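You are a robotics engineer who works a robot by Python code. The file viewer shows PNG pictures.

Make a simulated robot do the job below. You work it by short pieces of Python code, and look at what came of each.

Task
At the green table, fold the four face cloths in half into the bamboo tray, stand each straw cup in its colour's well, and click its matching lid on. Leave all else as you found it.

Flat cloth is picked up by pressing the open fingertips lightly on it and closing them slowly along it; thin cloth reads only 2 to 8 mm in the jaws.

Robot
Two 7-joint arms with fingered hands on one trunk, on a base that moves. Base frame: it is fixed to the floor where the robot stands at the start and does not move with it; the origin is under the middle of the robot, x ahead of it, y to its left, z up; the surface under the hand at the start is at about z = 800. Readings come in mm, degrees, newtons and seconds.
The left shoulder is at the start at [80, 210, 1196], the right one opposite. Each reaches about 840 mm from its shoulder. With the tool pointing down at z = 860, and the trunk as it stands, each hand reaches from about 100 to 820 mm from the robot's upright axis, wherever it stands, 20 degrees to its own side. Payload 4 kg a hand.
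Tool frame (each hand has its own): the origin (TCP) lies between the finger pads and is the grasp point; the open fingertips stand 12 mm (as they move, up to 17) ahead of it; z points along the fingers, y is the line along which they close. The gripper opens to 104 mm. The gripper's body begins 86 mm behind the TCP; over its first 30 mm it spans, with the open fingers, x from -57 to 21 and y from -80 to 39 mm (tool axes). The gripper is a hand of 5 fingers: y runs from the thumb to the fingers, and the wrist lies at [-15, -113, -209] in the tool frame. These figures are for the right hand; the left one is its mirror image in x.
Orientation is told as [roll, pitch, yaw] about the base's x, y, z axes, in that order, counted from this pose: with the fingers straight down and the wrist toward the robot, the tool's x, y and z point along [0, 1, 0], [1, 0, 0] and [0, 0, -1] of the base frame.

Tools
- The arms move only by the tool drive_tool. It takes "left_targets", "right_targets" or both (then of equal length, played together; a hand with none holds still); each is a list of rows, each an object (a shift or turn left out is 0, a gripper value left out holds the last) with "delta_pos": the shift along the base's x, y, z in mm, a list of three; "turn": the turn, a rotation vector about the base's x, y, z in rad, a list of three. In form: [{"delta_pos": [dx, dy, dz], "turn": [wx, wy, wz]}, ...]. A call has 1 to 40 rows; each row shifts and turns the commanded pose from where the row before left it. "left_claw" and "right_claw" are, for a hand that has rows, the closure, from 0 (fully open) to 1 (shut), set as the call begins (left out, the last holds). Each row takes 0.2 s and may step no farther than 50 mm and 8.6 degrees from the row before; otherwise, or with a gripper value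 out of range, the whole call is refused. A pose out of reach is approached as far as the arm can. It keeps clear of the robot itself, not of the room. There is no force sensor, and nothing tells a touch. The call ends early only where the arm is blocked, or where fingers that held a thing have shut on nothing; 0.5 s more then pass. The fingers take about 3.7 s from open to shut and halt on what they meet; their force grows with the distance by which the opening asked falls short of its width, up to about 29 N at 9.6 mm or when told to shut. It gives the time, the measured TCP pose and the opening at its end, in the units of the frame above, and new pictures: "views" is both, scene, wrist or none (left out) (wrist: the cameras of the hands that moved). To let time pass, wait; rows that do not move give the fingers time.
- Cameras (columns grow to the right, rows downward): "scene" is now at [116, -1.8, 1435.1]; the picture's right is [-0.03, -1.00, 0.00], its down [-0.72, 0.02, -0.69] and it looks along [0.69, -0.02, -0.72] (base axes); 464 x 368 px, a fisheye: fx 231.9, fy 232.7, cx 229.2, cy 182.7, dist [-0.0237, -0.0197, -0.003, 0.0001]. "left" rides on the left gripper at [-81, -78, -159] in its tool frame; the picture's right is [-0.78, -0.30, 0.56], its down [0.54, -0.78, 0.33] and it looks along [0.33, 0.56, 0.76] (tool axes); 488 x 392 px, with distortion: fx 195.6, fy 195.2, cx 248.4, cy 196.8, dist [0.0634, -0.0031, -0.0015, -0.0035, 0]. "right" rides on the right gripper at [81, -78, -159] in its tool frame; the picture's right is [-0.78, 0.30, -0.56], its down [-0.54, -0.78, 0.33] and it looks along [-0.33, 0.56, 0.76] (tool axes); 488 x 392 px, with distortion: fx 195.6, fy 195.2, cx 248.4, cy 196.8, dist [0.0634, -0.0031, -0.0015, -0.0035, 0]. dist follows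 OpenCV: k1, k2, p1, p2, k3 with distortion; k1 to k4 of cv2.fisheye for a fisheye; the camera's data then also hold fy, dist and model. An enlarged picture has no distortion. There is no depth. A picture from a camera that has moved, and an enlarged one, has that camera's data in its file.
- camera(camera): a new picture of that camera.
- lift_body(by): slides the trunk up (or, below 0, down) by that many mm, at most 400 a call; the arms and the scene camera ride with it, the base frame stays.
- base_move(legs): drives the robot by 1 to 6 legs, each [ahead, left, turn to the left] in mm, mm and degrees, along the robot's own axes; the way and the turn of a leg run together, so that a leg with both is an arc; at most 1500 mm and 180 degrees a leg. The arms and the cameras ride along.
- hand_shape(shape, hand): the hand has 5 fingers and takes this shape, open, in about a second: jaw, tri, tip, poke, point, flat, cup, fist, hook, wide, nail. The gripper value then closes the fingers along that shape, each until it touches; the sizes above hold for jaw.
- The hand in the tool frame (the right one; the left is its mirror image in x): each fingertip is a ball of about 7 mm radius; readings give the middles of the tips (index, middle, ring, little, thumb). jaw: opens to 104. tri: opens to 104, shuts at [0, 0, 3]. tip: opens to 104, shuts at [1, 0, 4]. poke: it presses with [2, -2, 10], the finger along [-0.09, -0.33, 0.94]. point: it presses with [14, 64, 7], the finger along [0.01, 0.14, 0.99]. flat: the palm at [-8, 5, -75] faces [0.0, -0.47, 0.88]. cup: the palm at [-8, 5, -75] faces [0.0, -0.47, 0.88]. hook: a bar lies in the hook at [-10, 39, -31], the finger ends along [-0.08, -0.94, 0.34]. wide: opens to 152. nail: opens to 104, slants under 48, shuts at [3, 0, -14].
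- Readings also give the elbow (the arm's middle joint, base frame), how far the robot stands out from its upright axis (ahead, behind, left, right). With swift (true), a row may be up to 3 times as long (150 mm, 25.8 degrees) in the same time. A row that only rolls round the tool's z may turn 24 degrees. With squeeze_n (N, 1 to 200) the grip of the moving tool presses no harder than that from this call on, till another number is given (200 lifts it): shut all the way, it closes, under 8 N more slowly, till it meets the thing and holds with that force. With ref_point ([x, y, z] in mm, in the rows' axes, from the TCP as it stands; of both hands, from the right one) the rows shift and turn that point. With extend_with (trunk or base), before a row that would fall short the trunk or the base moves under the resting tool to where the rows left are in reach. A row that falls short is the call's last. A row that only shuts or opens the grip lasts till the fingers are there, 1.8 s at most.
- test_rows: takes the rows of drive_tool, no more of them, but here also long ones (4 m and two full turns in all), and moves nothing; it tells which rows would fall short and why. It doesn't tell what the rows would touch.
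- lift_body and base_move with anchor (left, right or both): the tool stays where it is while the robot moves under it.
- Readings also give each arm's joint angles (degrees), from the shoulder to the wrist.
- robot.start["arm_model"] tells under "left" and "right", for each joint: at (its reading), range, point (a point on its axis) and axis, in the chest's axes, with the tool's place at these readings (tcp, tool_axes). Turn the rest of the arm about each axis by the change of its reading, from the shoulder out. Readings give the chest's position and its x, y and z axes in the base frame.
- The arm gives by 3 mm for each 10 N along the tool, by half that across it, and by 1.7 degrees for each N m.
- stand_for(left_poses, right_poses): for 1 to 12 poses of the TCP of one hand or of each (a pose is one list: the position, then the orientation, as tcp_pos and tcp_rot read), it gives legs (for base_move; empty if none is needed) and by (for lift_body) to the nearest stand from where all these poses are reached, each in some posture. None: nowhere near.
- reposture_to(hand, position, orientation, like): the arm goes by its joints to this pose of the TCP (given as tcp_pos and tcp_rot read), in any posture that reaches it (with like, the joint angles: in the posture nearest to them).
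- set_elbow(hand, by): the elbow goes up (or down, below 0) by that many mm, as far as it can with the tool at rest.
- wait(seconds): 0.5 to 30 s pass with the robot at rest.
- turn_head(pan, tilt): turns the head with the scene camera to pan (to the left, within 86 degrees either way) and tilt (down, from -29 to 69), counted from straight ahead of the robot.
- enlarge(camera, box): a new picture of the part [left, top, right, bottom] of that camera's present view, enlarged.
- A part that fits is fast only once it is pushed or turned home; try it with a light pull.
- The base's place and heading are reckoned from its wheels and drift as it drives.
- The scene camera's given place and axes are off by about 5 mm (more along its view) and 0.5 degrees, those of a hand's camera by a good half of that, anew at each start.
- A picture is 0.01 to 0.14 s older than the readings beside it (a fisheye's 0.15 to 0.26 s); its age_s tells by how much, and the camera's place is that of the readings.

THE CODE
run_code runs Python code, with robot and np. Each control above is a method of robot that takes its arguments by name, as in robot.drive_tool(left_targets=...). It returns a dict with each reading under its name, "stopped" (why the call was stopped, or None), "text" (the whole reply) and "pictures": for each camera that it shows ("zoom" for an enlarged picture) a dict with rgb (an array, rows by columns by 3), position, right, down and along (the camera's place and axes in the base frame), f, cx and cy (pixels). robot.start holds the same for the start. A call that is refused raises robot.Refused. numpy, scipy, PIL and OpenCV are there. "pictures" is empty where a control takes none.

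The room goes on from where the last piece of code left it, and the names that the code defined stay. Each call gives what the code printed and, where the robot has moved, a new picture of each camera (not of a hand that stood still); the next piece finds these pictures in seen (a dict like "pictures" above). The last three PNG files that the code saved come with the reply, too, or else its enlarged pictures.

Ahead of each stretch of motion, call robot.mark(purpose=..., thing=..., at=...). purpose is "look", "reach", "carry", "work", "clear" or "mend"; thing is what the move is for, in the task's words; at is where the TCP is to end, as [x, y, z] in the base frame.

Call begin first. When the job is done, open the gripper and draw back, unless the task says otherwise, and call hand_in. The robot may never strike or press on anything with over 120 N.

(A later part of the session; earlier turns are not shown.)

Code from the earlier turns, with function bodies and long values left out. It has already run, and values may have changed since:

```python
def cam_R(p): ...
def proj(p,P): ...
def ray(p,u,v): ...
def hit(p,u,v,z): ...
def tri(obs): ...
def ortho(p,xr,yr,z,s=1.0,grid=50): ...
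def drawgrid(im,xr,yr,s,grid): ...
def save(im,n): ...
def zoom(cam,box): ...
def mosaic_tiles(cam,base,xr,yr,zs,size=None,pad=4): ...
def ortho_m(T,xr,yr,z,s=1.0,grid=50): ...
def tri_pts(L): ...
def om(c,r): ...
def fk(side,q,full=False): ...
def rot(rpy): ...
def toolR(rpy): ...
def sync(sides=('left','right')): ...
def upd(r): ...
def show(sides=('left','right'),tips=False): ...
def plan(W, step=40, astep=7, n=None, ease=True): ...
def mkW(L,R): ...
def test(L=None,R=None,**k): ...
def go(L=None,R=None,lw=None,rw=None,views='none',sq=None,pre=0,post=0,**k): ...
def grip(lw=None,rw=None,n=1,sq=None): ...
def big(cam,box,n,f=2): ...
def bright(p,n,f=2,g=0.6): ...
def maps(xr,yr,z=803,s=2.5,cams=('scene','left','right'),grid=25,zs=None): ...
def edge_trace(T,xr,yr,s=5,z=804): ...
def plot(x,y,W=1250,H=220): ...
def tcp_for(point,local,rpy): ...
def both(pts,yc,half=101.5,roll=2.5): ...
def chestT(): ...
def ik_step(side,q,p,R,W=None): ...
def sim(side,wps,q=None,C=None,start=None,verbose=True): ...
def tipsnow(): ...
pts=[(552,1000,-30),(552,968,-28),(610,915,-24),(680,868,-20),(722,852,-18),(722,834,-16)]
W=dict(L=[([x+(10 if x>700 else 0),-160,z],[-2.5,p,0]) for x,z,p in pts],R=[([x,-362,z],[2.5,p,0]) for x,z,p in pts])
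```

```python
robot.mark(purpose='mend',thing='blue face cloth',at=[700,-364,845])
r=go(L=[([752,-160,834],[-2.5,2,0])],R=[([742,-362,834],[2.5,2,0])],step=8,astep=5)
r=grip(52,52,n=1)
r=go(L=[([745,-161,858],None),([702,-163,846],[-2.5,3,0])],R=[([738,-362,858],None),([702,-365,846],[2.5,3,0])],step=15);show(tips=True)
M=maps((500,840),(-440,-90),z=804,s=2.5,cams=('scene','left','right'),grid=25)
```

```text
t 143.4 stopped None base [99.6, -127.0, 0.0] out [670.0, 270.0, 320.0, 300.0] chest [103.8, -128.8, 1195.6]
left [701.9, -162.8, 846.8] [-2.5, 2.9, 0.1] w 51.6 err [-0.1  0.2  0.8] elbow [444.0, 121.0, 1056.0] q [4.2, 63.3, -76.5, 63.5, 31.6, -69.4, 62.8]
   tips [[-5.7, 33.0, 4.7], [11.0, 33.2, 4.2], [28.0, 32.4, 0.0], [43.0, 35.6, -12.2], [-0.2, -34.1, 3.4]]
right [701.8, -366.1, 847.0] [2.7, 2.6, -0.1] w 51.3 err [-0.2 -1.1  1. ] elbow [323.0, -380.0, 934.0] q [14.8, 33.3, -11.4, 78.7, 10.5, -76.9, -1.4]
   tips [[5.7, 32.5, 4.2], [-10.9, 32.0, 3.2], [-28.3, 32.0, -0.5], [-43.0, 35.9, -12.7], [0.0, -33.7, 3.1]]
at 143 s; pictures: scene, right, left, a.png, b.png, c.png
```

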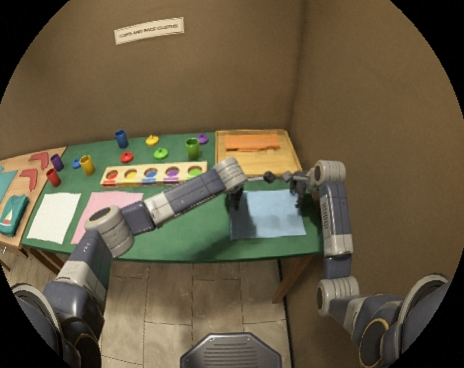

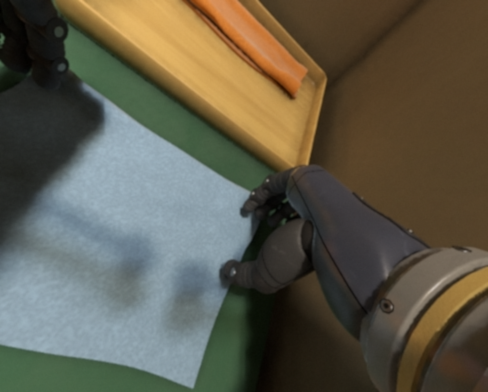

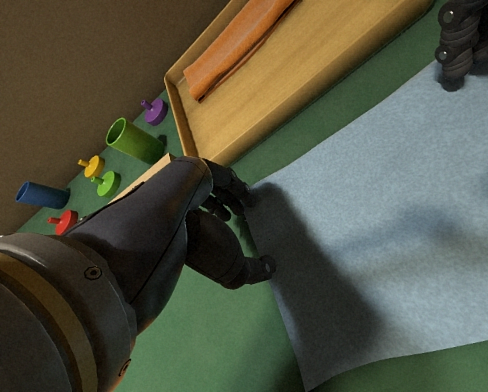

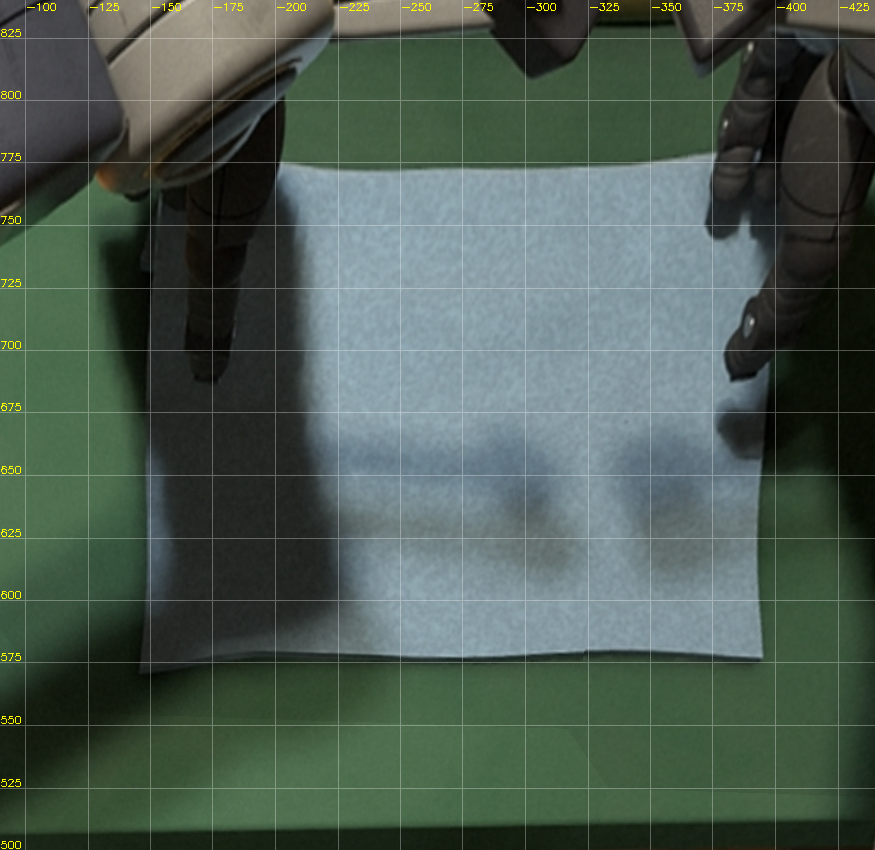

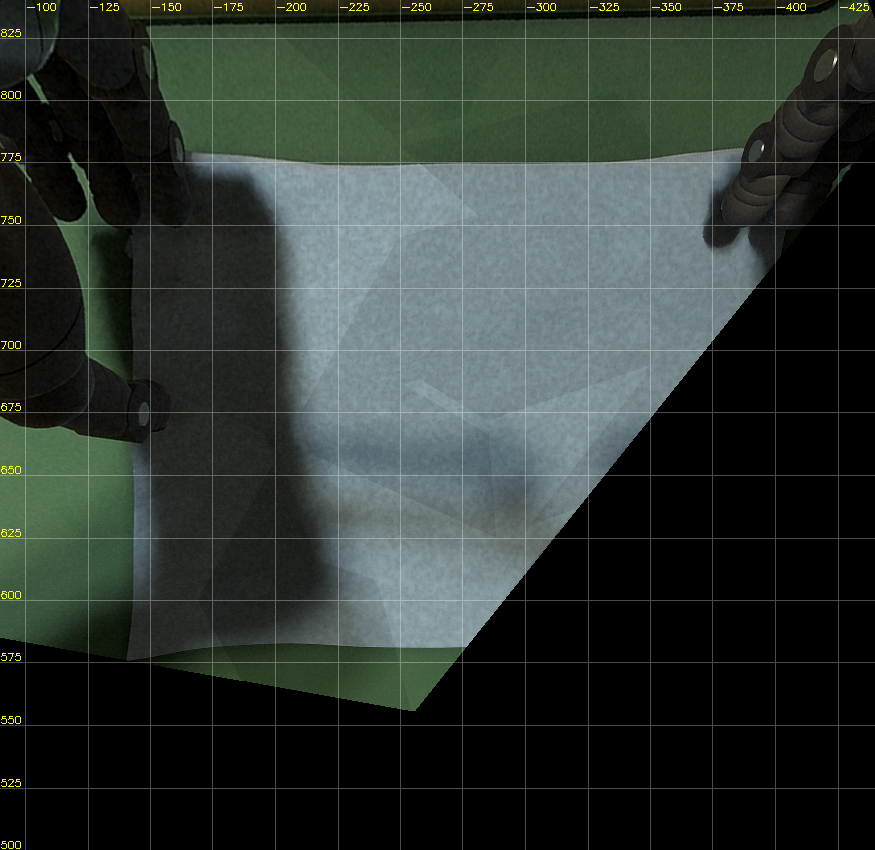

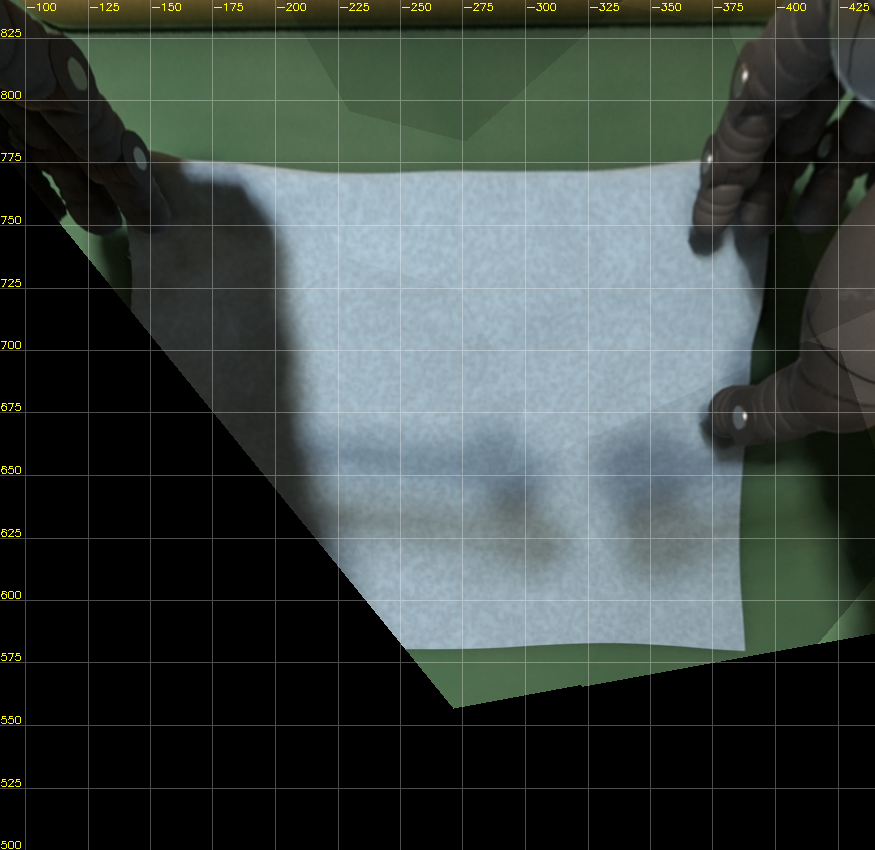

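```python
robot.mark(purpose='reach',thing='blue face cloth',at=[704,-366,816])
r=go(L=[([704.5,-165,815.5],[-2.5,2,0])],R=[([704.5,-366,815.5],[2.5,2,0])],lw=45,rw=45,step=10,post=1);show(tips=True)
```

```text
t 144.9 stopped None base [99.6, -127.0, 0.0] out [670.0, 270.0, 310.0, 300.0] chest [102.6, -128.4, 1195.7]
left [703.9, -164.7, 817.6] [-2.5, 1.9, 0.1] w 44.1 err [-0.6  0.3  2.1] elbow [437.0, 115.0, 1044.0] q [3.0, 60.4, -77.3, 60.2, 28.3, -65.1, 64.0]
   tips [[-6.7, 28.5, 4.2], [10.8, 29.1, 4.3], [28.2, 31.2, 0.3], [43.0, 33.1, -11.9], [-0.4, -31.7, 3.7]]
right [705.1, -366.5, 818.3] [2.7, 1.6, 0.1] w 45.0 err [ 0.6 -0.5  2.8] elbow [313.0, -377.0, 929.0] q [14.8, 31.1, -11.4, 75.5, 10.4, -70.7, -2.6]
   tips [[5.9, 28.7, 4.0], [-11.3, 29.9, 3.4], [-28.2, 30.6, 0.6], [-42.7, 31.9, -12.2], [-0.1, -28.8, 3.1]]
at 145 s; pictures: scene, right, left
```

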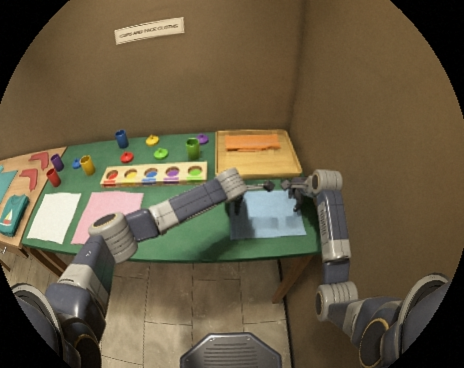

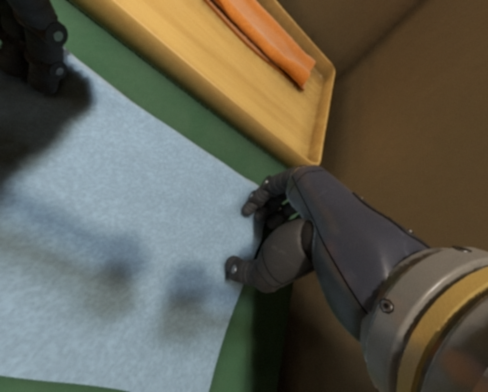

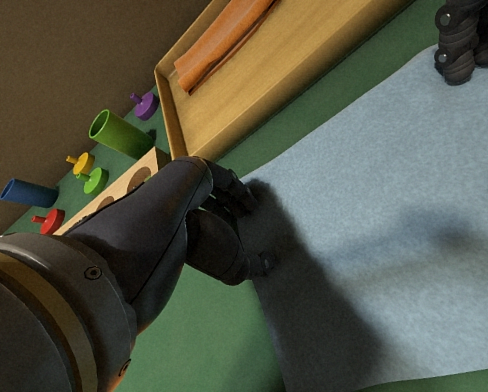

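```python
robot.mark(purpose='work',thing='blue face cloth',at=[683,-366,817])
r=go(L=[([686,-165,815],None),([683,-165,817.5],None)],R=[([686,-366,815.5],None),([683,-366,818],None)],lw=4,rw=4,n=7,ease=False,post=2);show(tips=True)
bright(zoom('right',[170,160,300,290]),'a',g=0.8);bright(zoom('left',[200,160,330,290]),'b',g=0.45)
tipsnow()
```

```text
t 147.9 stopped None base [99.6, -127.0, 0.0] out [630.0, 270.0, 320.0, 300.0] chest [103.4, -128.7, 1195.2]
left [683.3, -164.5, 818.3] [-2.5, 2.1, 0.1] w 0.6 err [0.3 0.5 0.8] elbow [434.0, 125.0, 1039.0] q [5.3, 59.4, -79.2, 66.0, 27.2, -68.0, 66.7]
   tips [[-5.2, 8.7, 5.2], [11.5, 9.1, 3.0], [27.9, 3.0, 0.8], [42.0, 5.8, -12.1], [-1.4, -8.3, 2.9]]
right [682.9, -366.3, 818.8] [2.7, 2.0, 0.0] w 3.0 err [-0.1 -0.3  0.8] elbow [296.0, -374.0, 920.0] q [15.6, 27.4, -11.3, 81.3, 10.0, -73.2, -2.8]
   tips [[5.3, 4.3, 3.6], [-10.9, 6.4, 2.4], [-28.9, 2.0, -0.2], [-42.2, 3.1, -12.7], [1.0, -7.2, 0.9]]
left f[[692.0, -171.0, 813.0], [692.0, -154.0, 814.0], [686.0, -137.0, 816.0], [688.0, -122.0, 828.0], [675.0, -166.0, 816.0]]
right [[688.0, -360.0, 814.0], [689.0, -377.0, 815.0], [685.0, -394.0, 817.0], [686.0, -410.0, 828.0], [676.0, -366.0, 818.0]]
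at 148 s; pictures: scene, right, left, a.png, b.png
```

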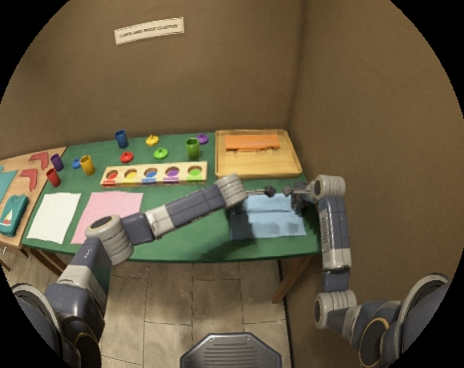

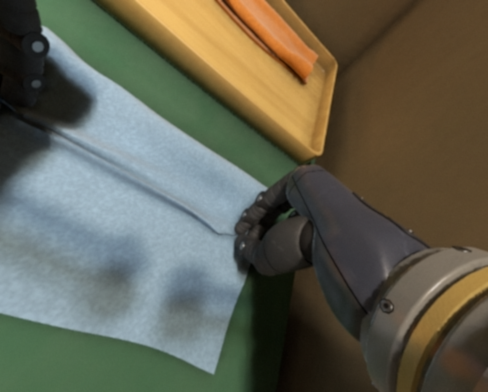

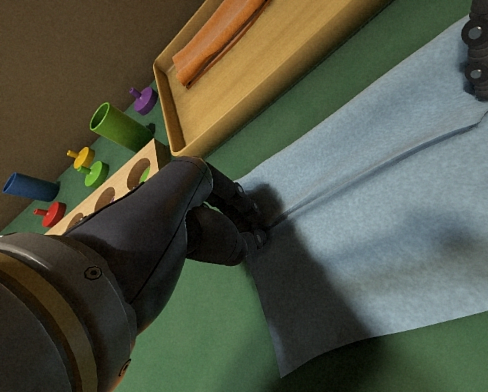

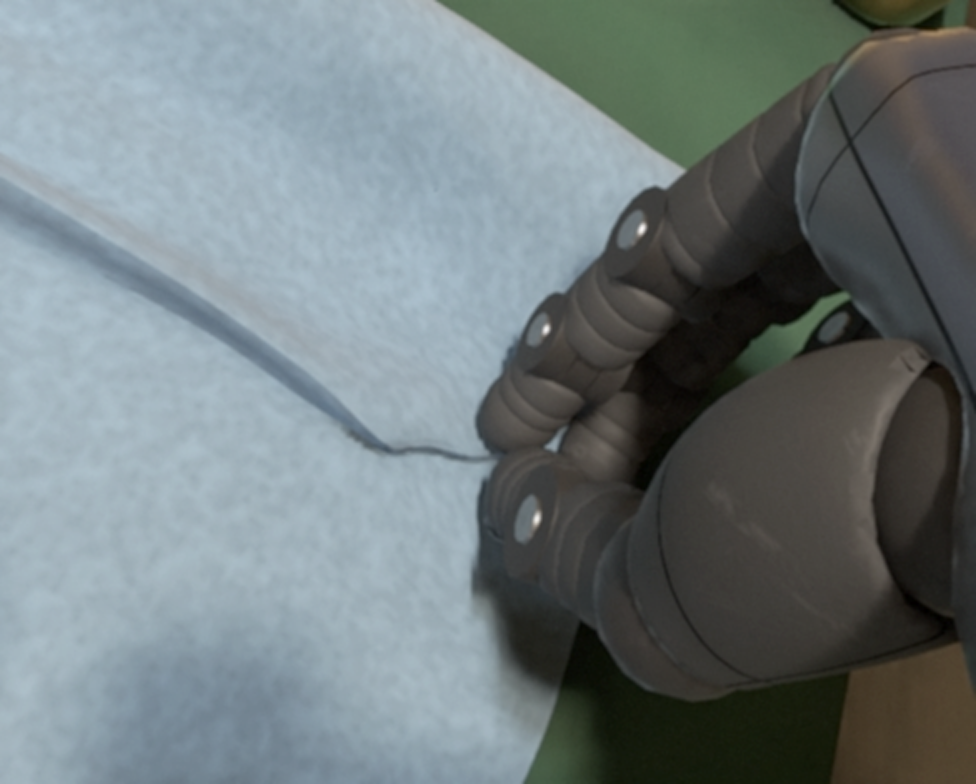

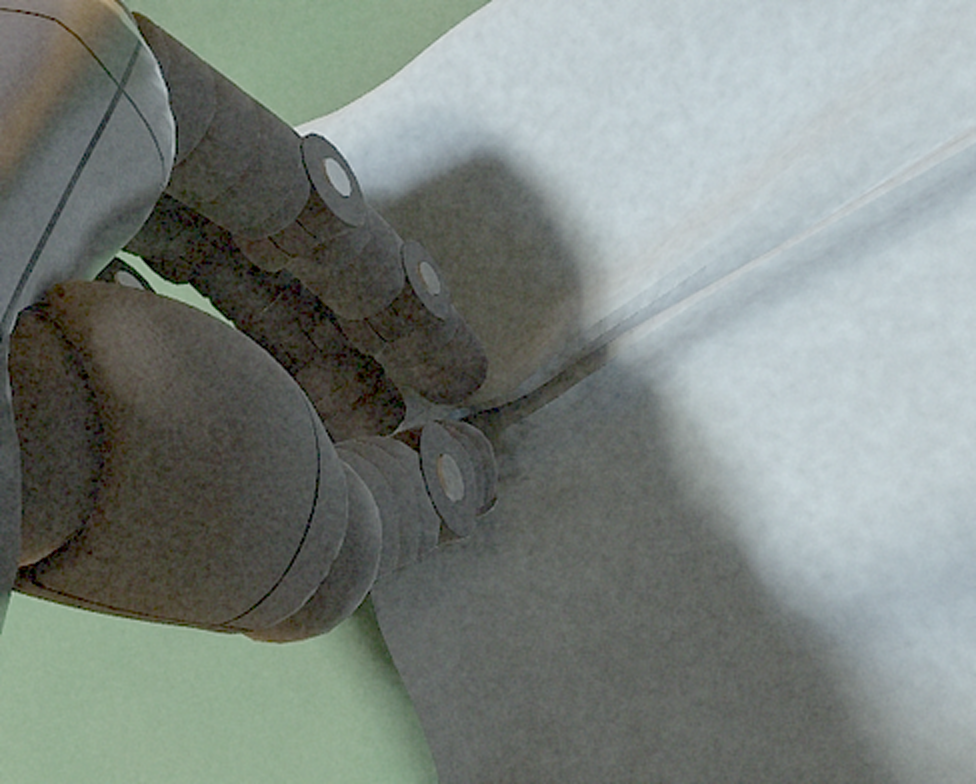

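```python
robot.mark(purpose='mend',thing='blue face cloth',at=[686,-366,845])
r=go(L=[([683,-165,846],None)],R=[([683,-366,846],None)],step=12)
r=grip(44,44);show(tips=True)
M=maps((540,800),(-420,-120),z=804,s=3,cams=('scene','left','right'),grid=20)
```

```text
t 150.2 stopped None base [99.6, -127.0, 0.0] out [650.0, 270.0, 320.0, 300.0] chest [103.8, -128.8, 1195.2]
left [682.8, -164.8, 846.4] [-2.5, 2.2, 0.1] w 42.3 err [-0.2  0.2  0.4] elbow [438.0, 128.0, 1048.0] q [5.7, 61.4, -77.4, 68.9, 28.7, -71.8, 65.6]
   tips [[-6.5, 28.7, 4.0], [10.8, 29.2, 3.9], [27.1, 29.4, -0.2], [42.9, 32.0, -11.7], [0.3, -30.0, 2.8]]
right [682.7, -366.8, 845.8] [2.7, 2.0, 0.0] w 44.4 err [-0.3 -0.8 -0.2] elbow [305.0, -377.0, 925.0] q [15.5, 29.5, -11.1, 84.0, 10.2, -77.9, -2.2]
   tips [[5.5, 29.5, 3.9], [-12.1, 29.2, 4.0], [-26.8, 28.7, 1.2], [-42.9, 32.1, -12.5], [-0.3, -29.8, 3.2]]
at 150 s; pictures: scene, right, left, a.png, b.png, c.png
```

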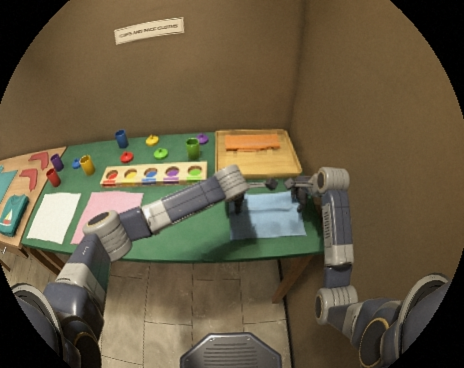

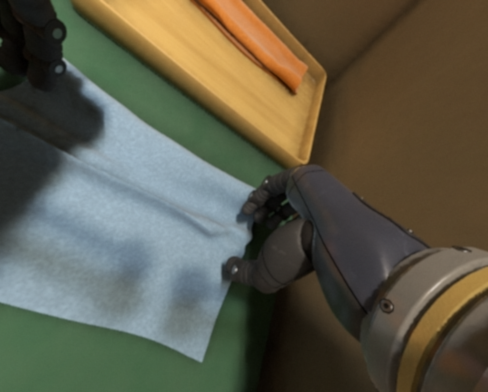

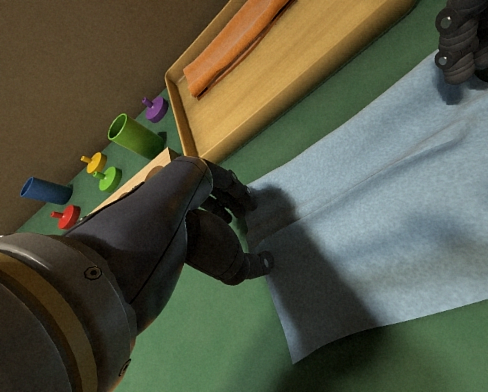

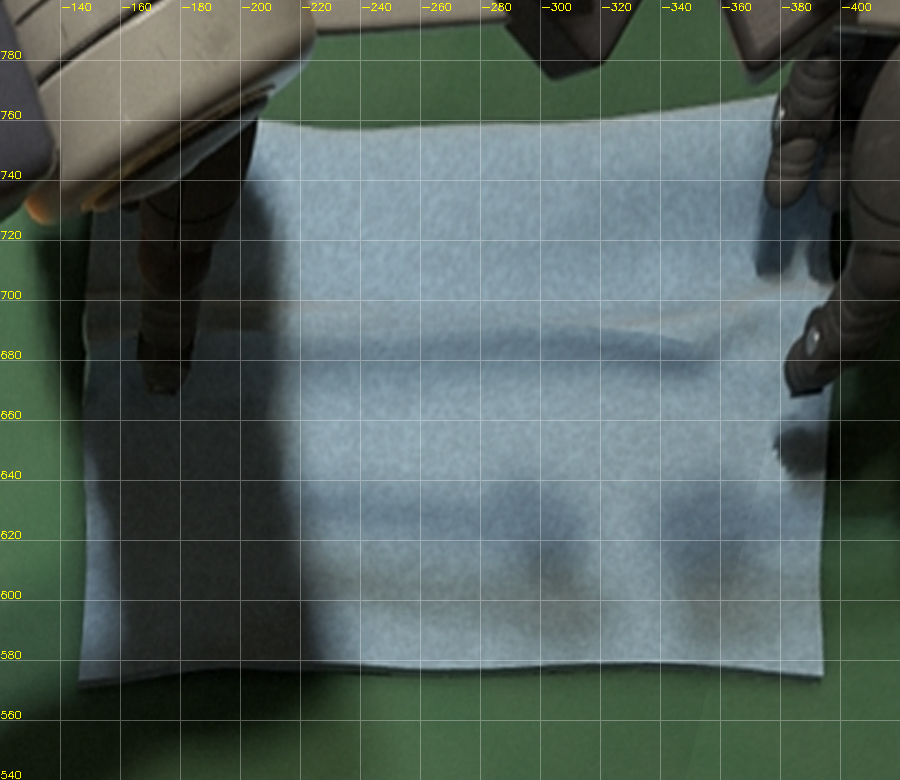

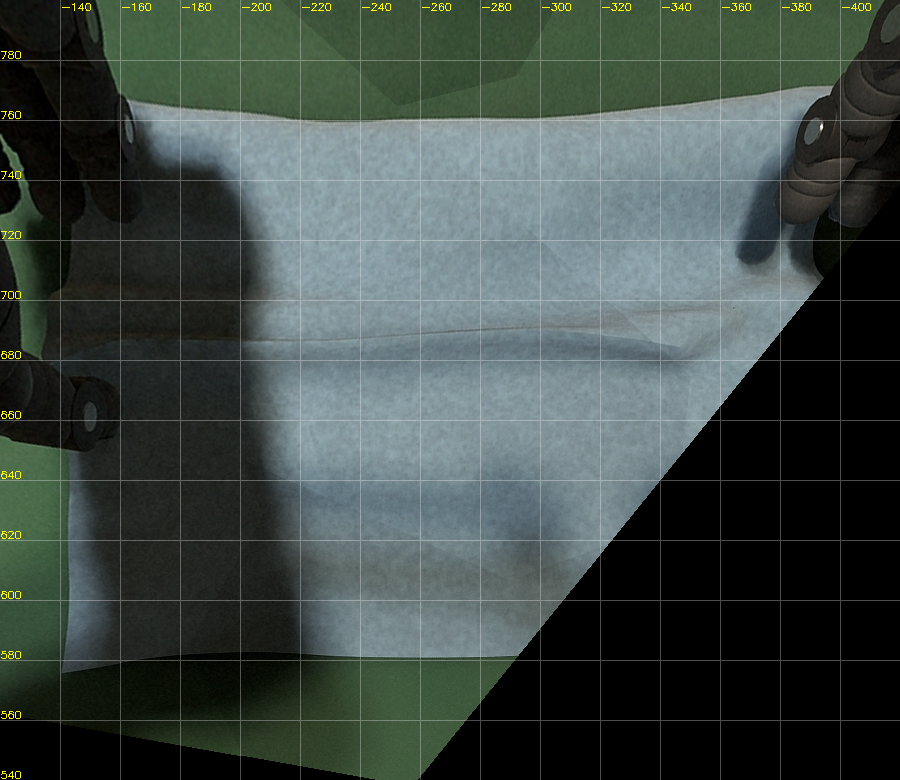

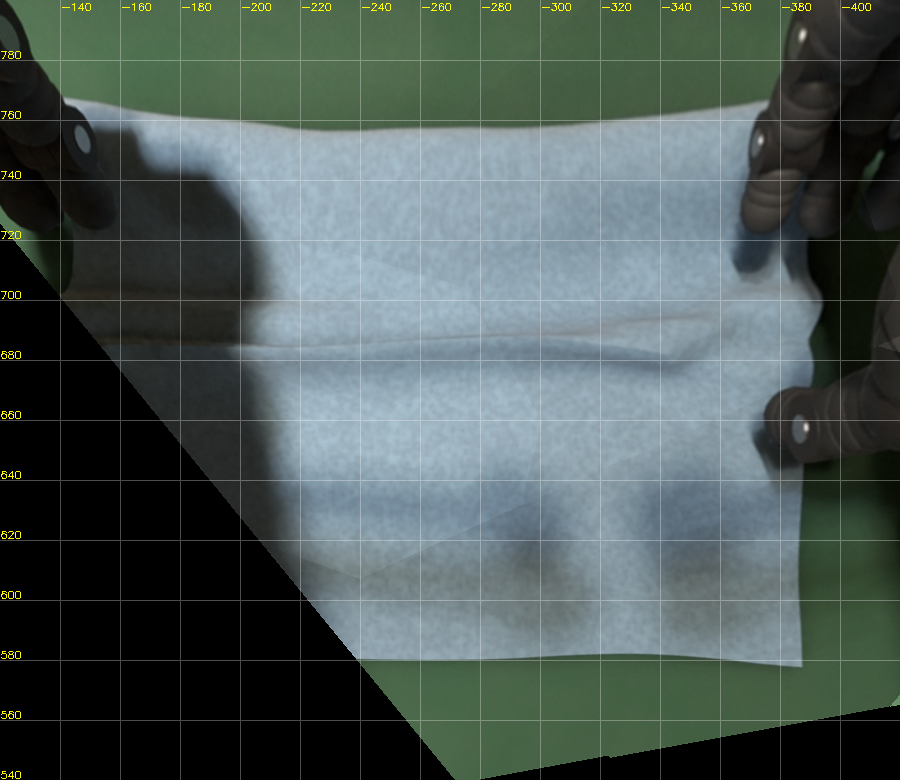

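```python
robot.mark(purpose='mend',thing='blue face cloth',at=[650,-366,817])
r=go(L=[([694,-165,835],[-2.5,3,0]),([695,-165,817],[-2.5,3,0])],R=[([694,-366,835],[2.5,3,0]),([695,-366,817.3],[2.5,3,0])],lw=59,rw=59,step=9,post=1);show()
r=go(L=[([650,-165,816.5],None)],R=[([650,-366,816.8],None)],step=7);show(tips=True)
bright(zoom('right',[150,140,320,310]),'a',g=0.8);bright(zoom('left',[180,140,350,310]),'b',g=0.45)
tipsnow()
```

```text
t 151.9 stopped None base [99.6, -127.0, 0.0] out [670.0, 270.0, 320.0, 300.0] chest [102.9, -128.7, 1195.9]
left [695.1, -164.8, 818.6] [-2.4, 2.6, 0.1] w 58.8 err [0.1 0.2 1.6] elbow [437.0, 119.0, 1045.0] q [3.8, 60.6, -78.4, 62.2, 29.1, -66.4, 64.8]
right [695.7, -367.0, 819.2] [2.5, 2.5, -0.1] w 59.1 err [ 0.7 -1.   1.9] elbow [309.0, -376.0, 927.0] q [14.8, 30.1, -11.2, 77.5, 9.8, -72.6, -2.4]
t 154.1 stopped None base [99.6, -127.0, 0.0] out [620.0, 270.0, 330.0, 300.0] chest [103.5, -128.6, 1195.9]
left [650.0, -164.6, 817.0] [-2.4, 2.7, 0.1] w 59.7 err [0.  0.4 0.5] elbow [424.0, 135.0, 1028.0] q [7.8, 56.5, -80.5, 73.5, 24.4, -72.3, 69.5]
   tips [[-6.0, 37.2, 4.4], [10.8, 35.3, 4.2], [26.4, 37.2, -0.1], [42.6, 37.8, -11.9], [-0.2, -37.1, 2.5]]
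right [650.1, -366.8, 816.9] [2.5, 2.9, 0.0] w 57.9 err [ 0.1 -0.8  0.1] elbow [270.0, -369.0, 911.0] q [16.5, 22.1, -11.0, 88.3, 9.2, -76.0, -3.7]
   tips [[6.2, 36.7, 3.6], [-11.0, 36.0, 4.4], [-26.9, 36.8, 1.3], [-43.4, 39.3, -12.5], [-1.2, -39.3, 3.1]]
left f[[686.0, -171.0, 812.0], [685.0, -154.0, 811.0], [687.0, -138.0, 814.0], [688.0, -121.0, 825.0], [613.0, -165.0, 816.0]]
right [[686.0, -360.0, 812.0], [685.0, -377.0, 811.0], [687.0, -393.0, 813.0], [689.0, -410.0, 825.0], [612.0, -367.0, 816.0]]
at 154 s; pictures: scene, right, left, a.png, b.png
```

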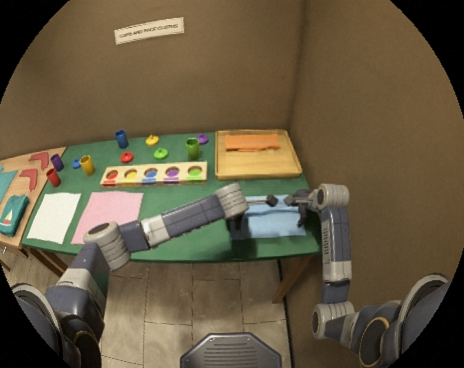

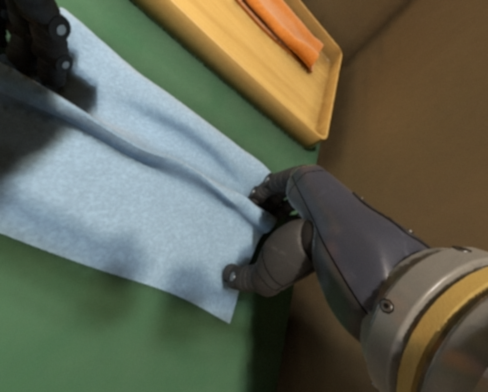

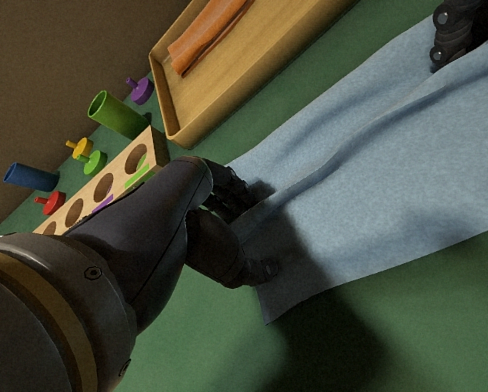

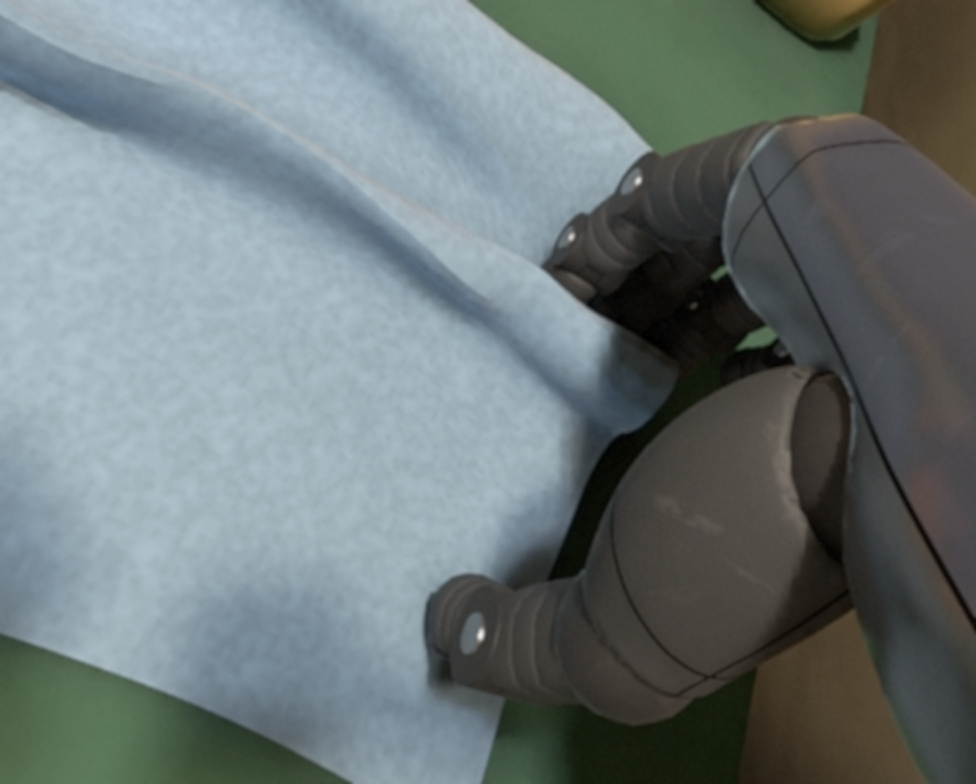

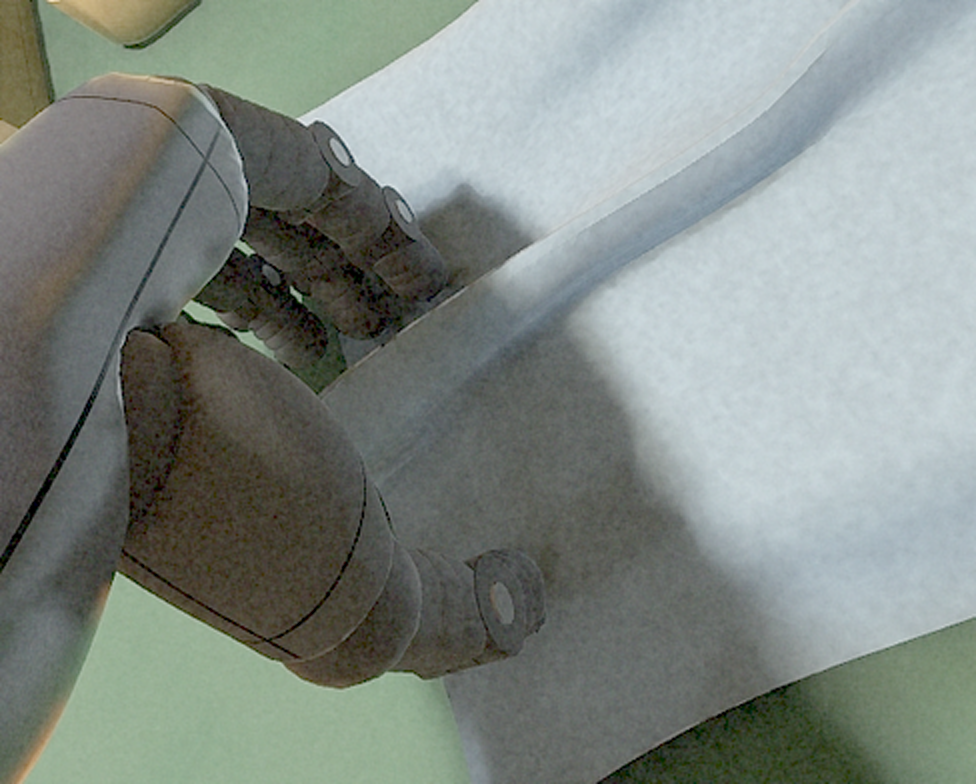

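```python
M=maps((540,800),(-420,-120),z=804,s=3,cams=('scene','left','right'),grid=20)
```

```text
at 154 s; pictures: a.png, b.png, c.png
```

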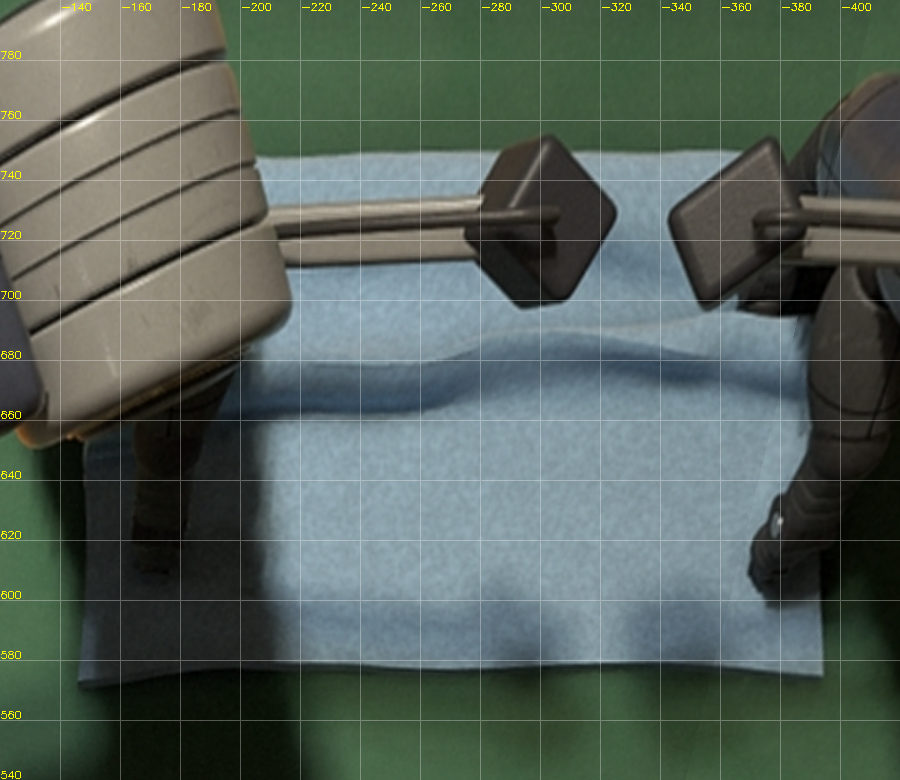

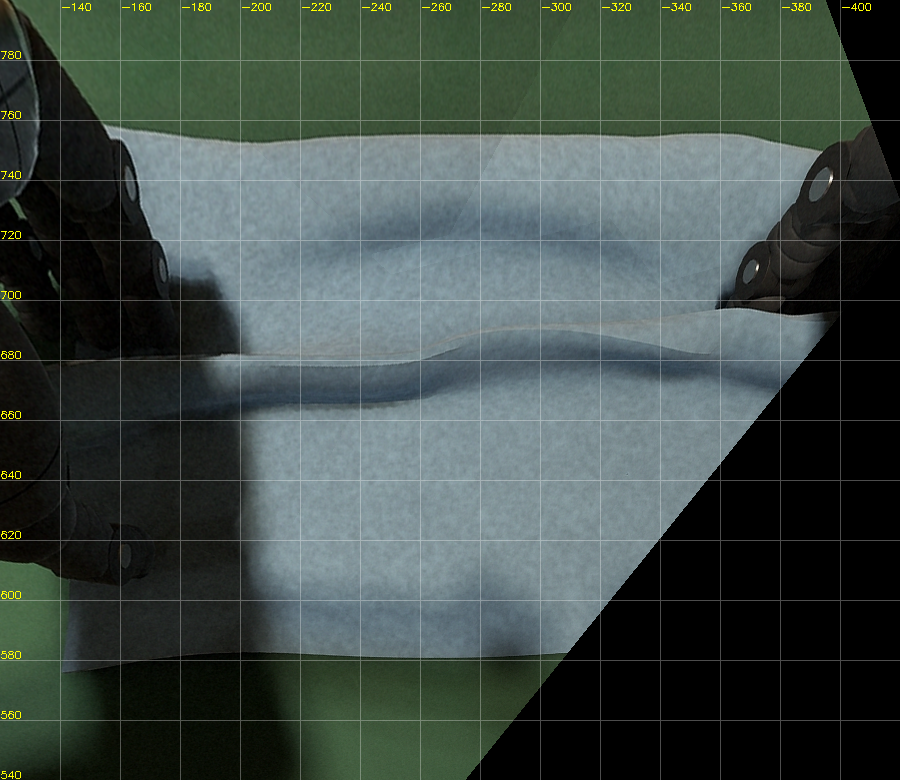

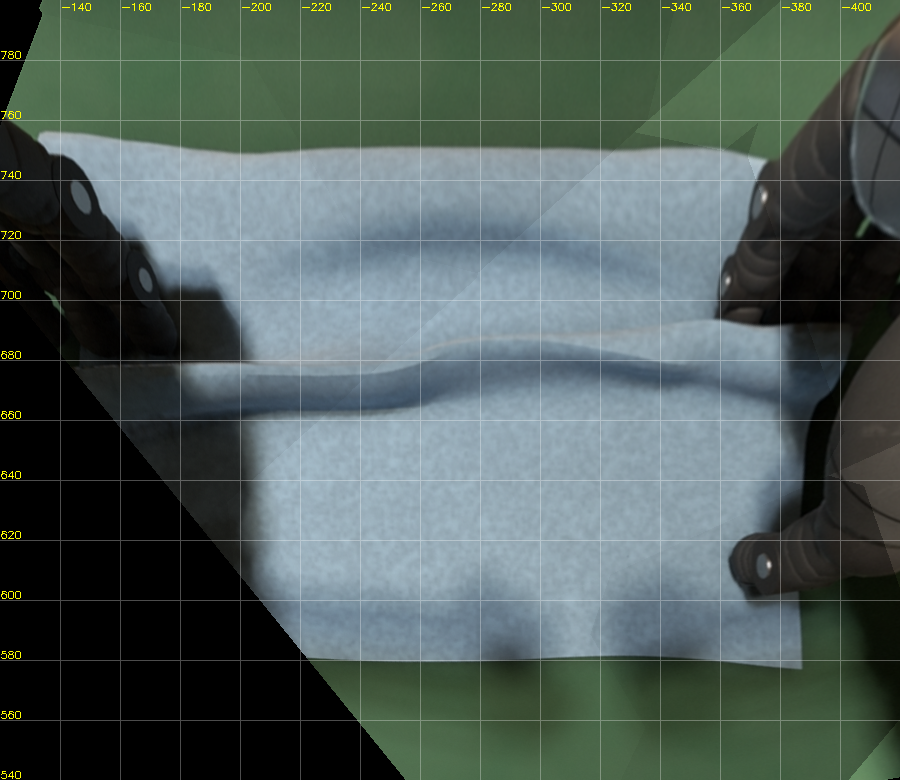

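```python
robot.mark(purpose='work',thing='blue face cloth',at=[672,-366,817])
r=go(L=[([667,-165,816.2],None)],R=[([672,-366,816.8],None)],lw=4,rw=4,n=10,ease=False,post=2);show(tips=True)
bright(zoom('right',[170,160,300,290]),'a',g=0.8);bright(zoom('left',[200,160,330,290]),'b',g=0.45)
```

```text
t 157.0 stopped None base [99.6, -127.0, 0.0] out [620.0, 270.0, 330.0, 300.0] chest [103.5, -128.8, 1195.8]
left [666.4, -164.7, 816.7] [-2.4, 2.8, 0.1] w 3.0 err [-0.6  0.3  0.5] elbow [428.0, 129.0, 1032.0] q [6.3, 57.6, -79.0, 69.5, 25.7, -70.3, 67.5]
   tips [[-5.3, 8.2, 3.1], [11.7, 6.3, 3.7], [27.0, 0.5, -0.6], [42.6, 2.7, -11.7], [-1.3, -12.3, 2.6]]
right [671.9, -366.7, 817.0] [2.5, 3.0, 0.0] w 2.4 err [-0.1 -0.7  0.2] elbow [289.0, -372.0, 918.0] q [15.6, 26.0, -11.0, 83.1, 9.5, -74.6, -3.1]
   tips [[6.6, 7.0, 4.0], [-10.7, 7.0, 4.2], [-26.8, 1.8, 0.4], [-43.4, 2.1, -12.0], [-0.4, -10.8, 2.5]]
at 157 s; pictures: scene, right, left, a.png, b.png
```

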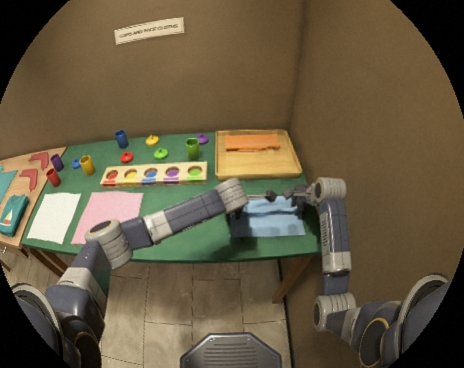

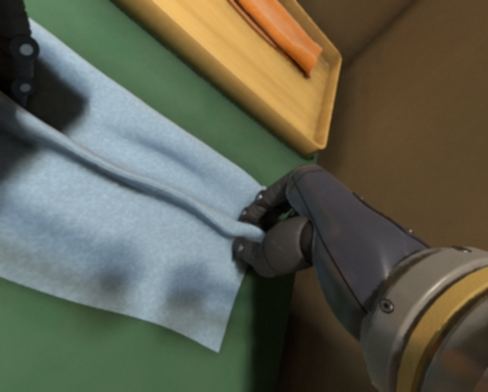

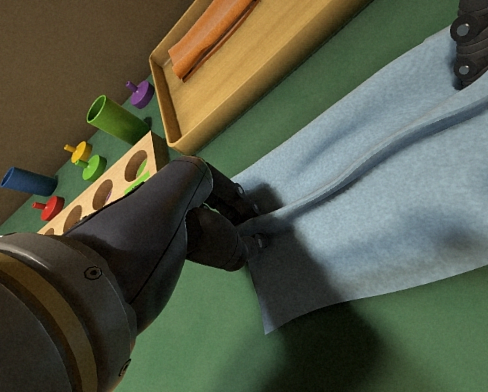

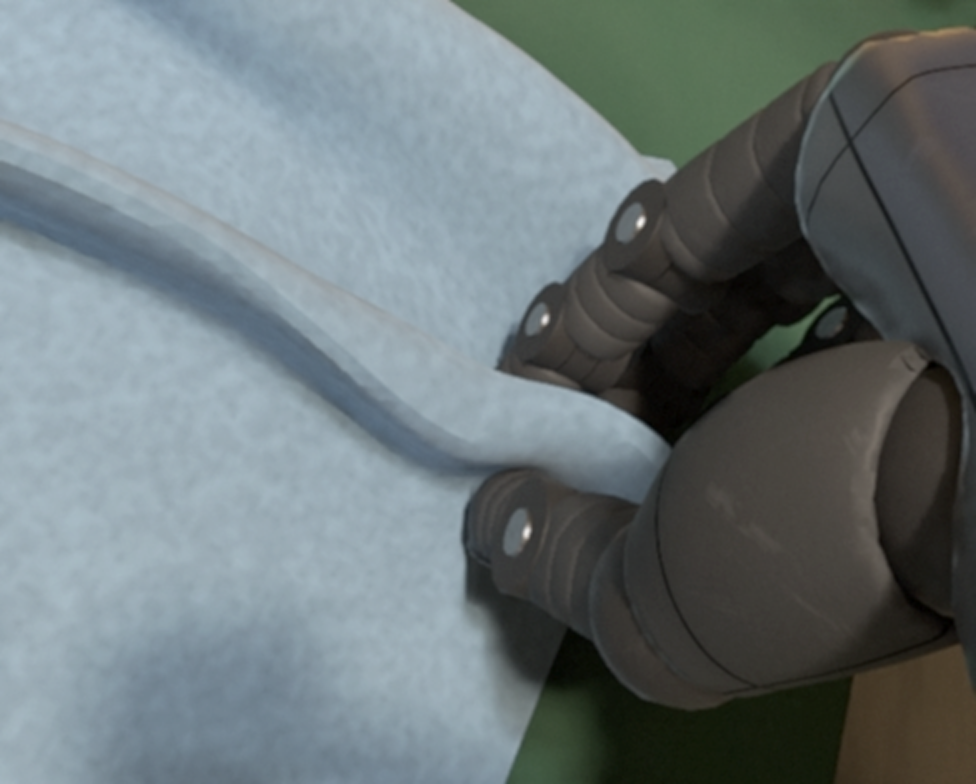

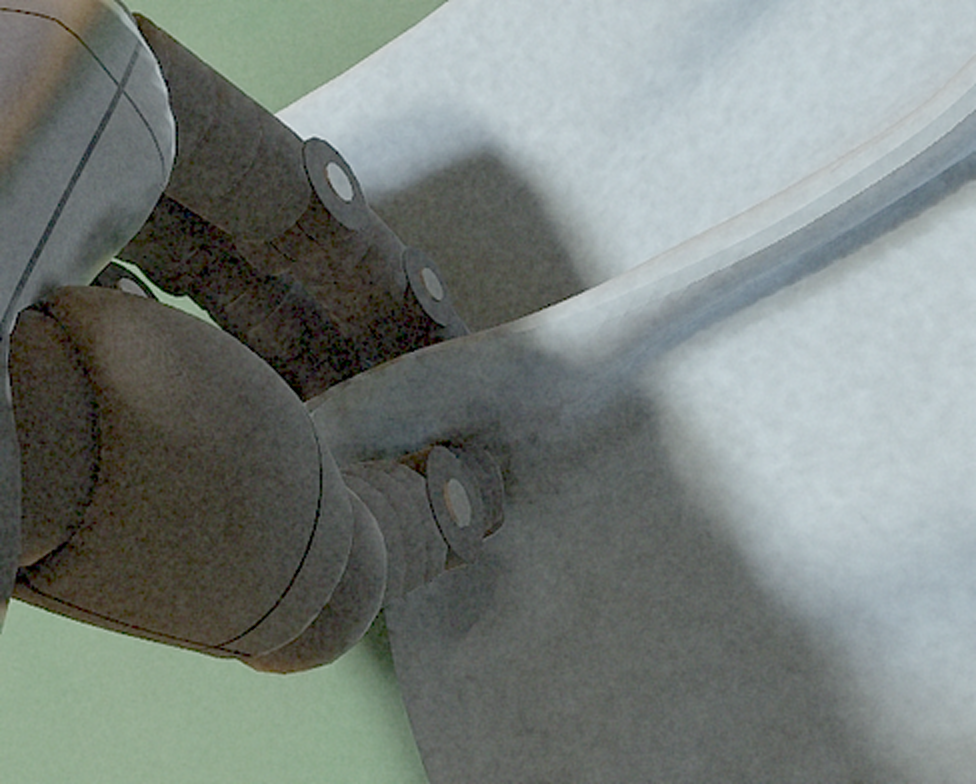

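```python
robot.mark(purpose='work',thing='blue face cloth',at=[660,-362,985])
r=go(L=[([668,-163,880],[-2.5,0,0]),([660,-160,985],[-2.5,-5,0])],R=[([671,-365,880],[2.5,0,0]),([660,-362,985],[2.5,-5,0])],step=25);show(tips=True)
pc=zoom('scene',[215,140,335,260]);bright(pc,'c',g=0.7);pa=zoom('right',[150,170,300,320]);bright(pa,'a',g=0.7);pb=zoom('left',[200,170,350,320]);bright(pb,'b',g=0.45)
```

```text
t 159.2 stopped None base [99.6, -127.0, 0.0] out [600.0, 270.0, 340.0, 310.0] chest [103.7, -128.7, 1195.0]
left [659.9, -159.7, 986.1] [-2.7, -4.7, 0.2] w 0.6 err [-0.1  0.3  1.1] elbow [457.0, 144.0, 1097.0] q [8.8, 72.1, -72.2, 86.8, 31.7, -88.6, 68.2]
   tips [[-6.1, 6.3, 3.7], [11.2, 7.1, 3.3], [26.6, -0.6, 0.5], [43.3, 1.5, -12.4], [-0.2, -13.3, 4.3]]
right [660.0, -362.3, 985.9] [2.4, -5.2, -0.2] w 1.2 err [ 0.  -0.3  0.9] elbow [341.0, -390.0, 946.0] q [16.4, 37.9, -11.1, 101.7, 12.0, -96.2, 1.9]
   tips [[5.8, 6.0, 4.5], [-10.8, 6.1, 4.0], [-27.0, 1.0, 0.7], [-42.8, 1.4, -12.1], [0.0, -13.0, 3.6]]
at 161 s; pictures: scene, right, left, c.png, a.png, b.png
```

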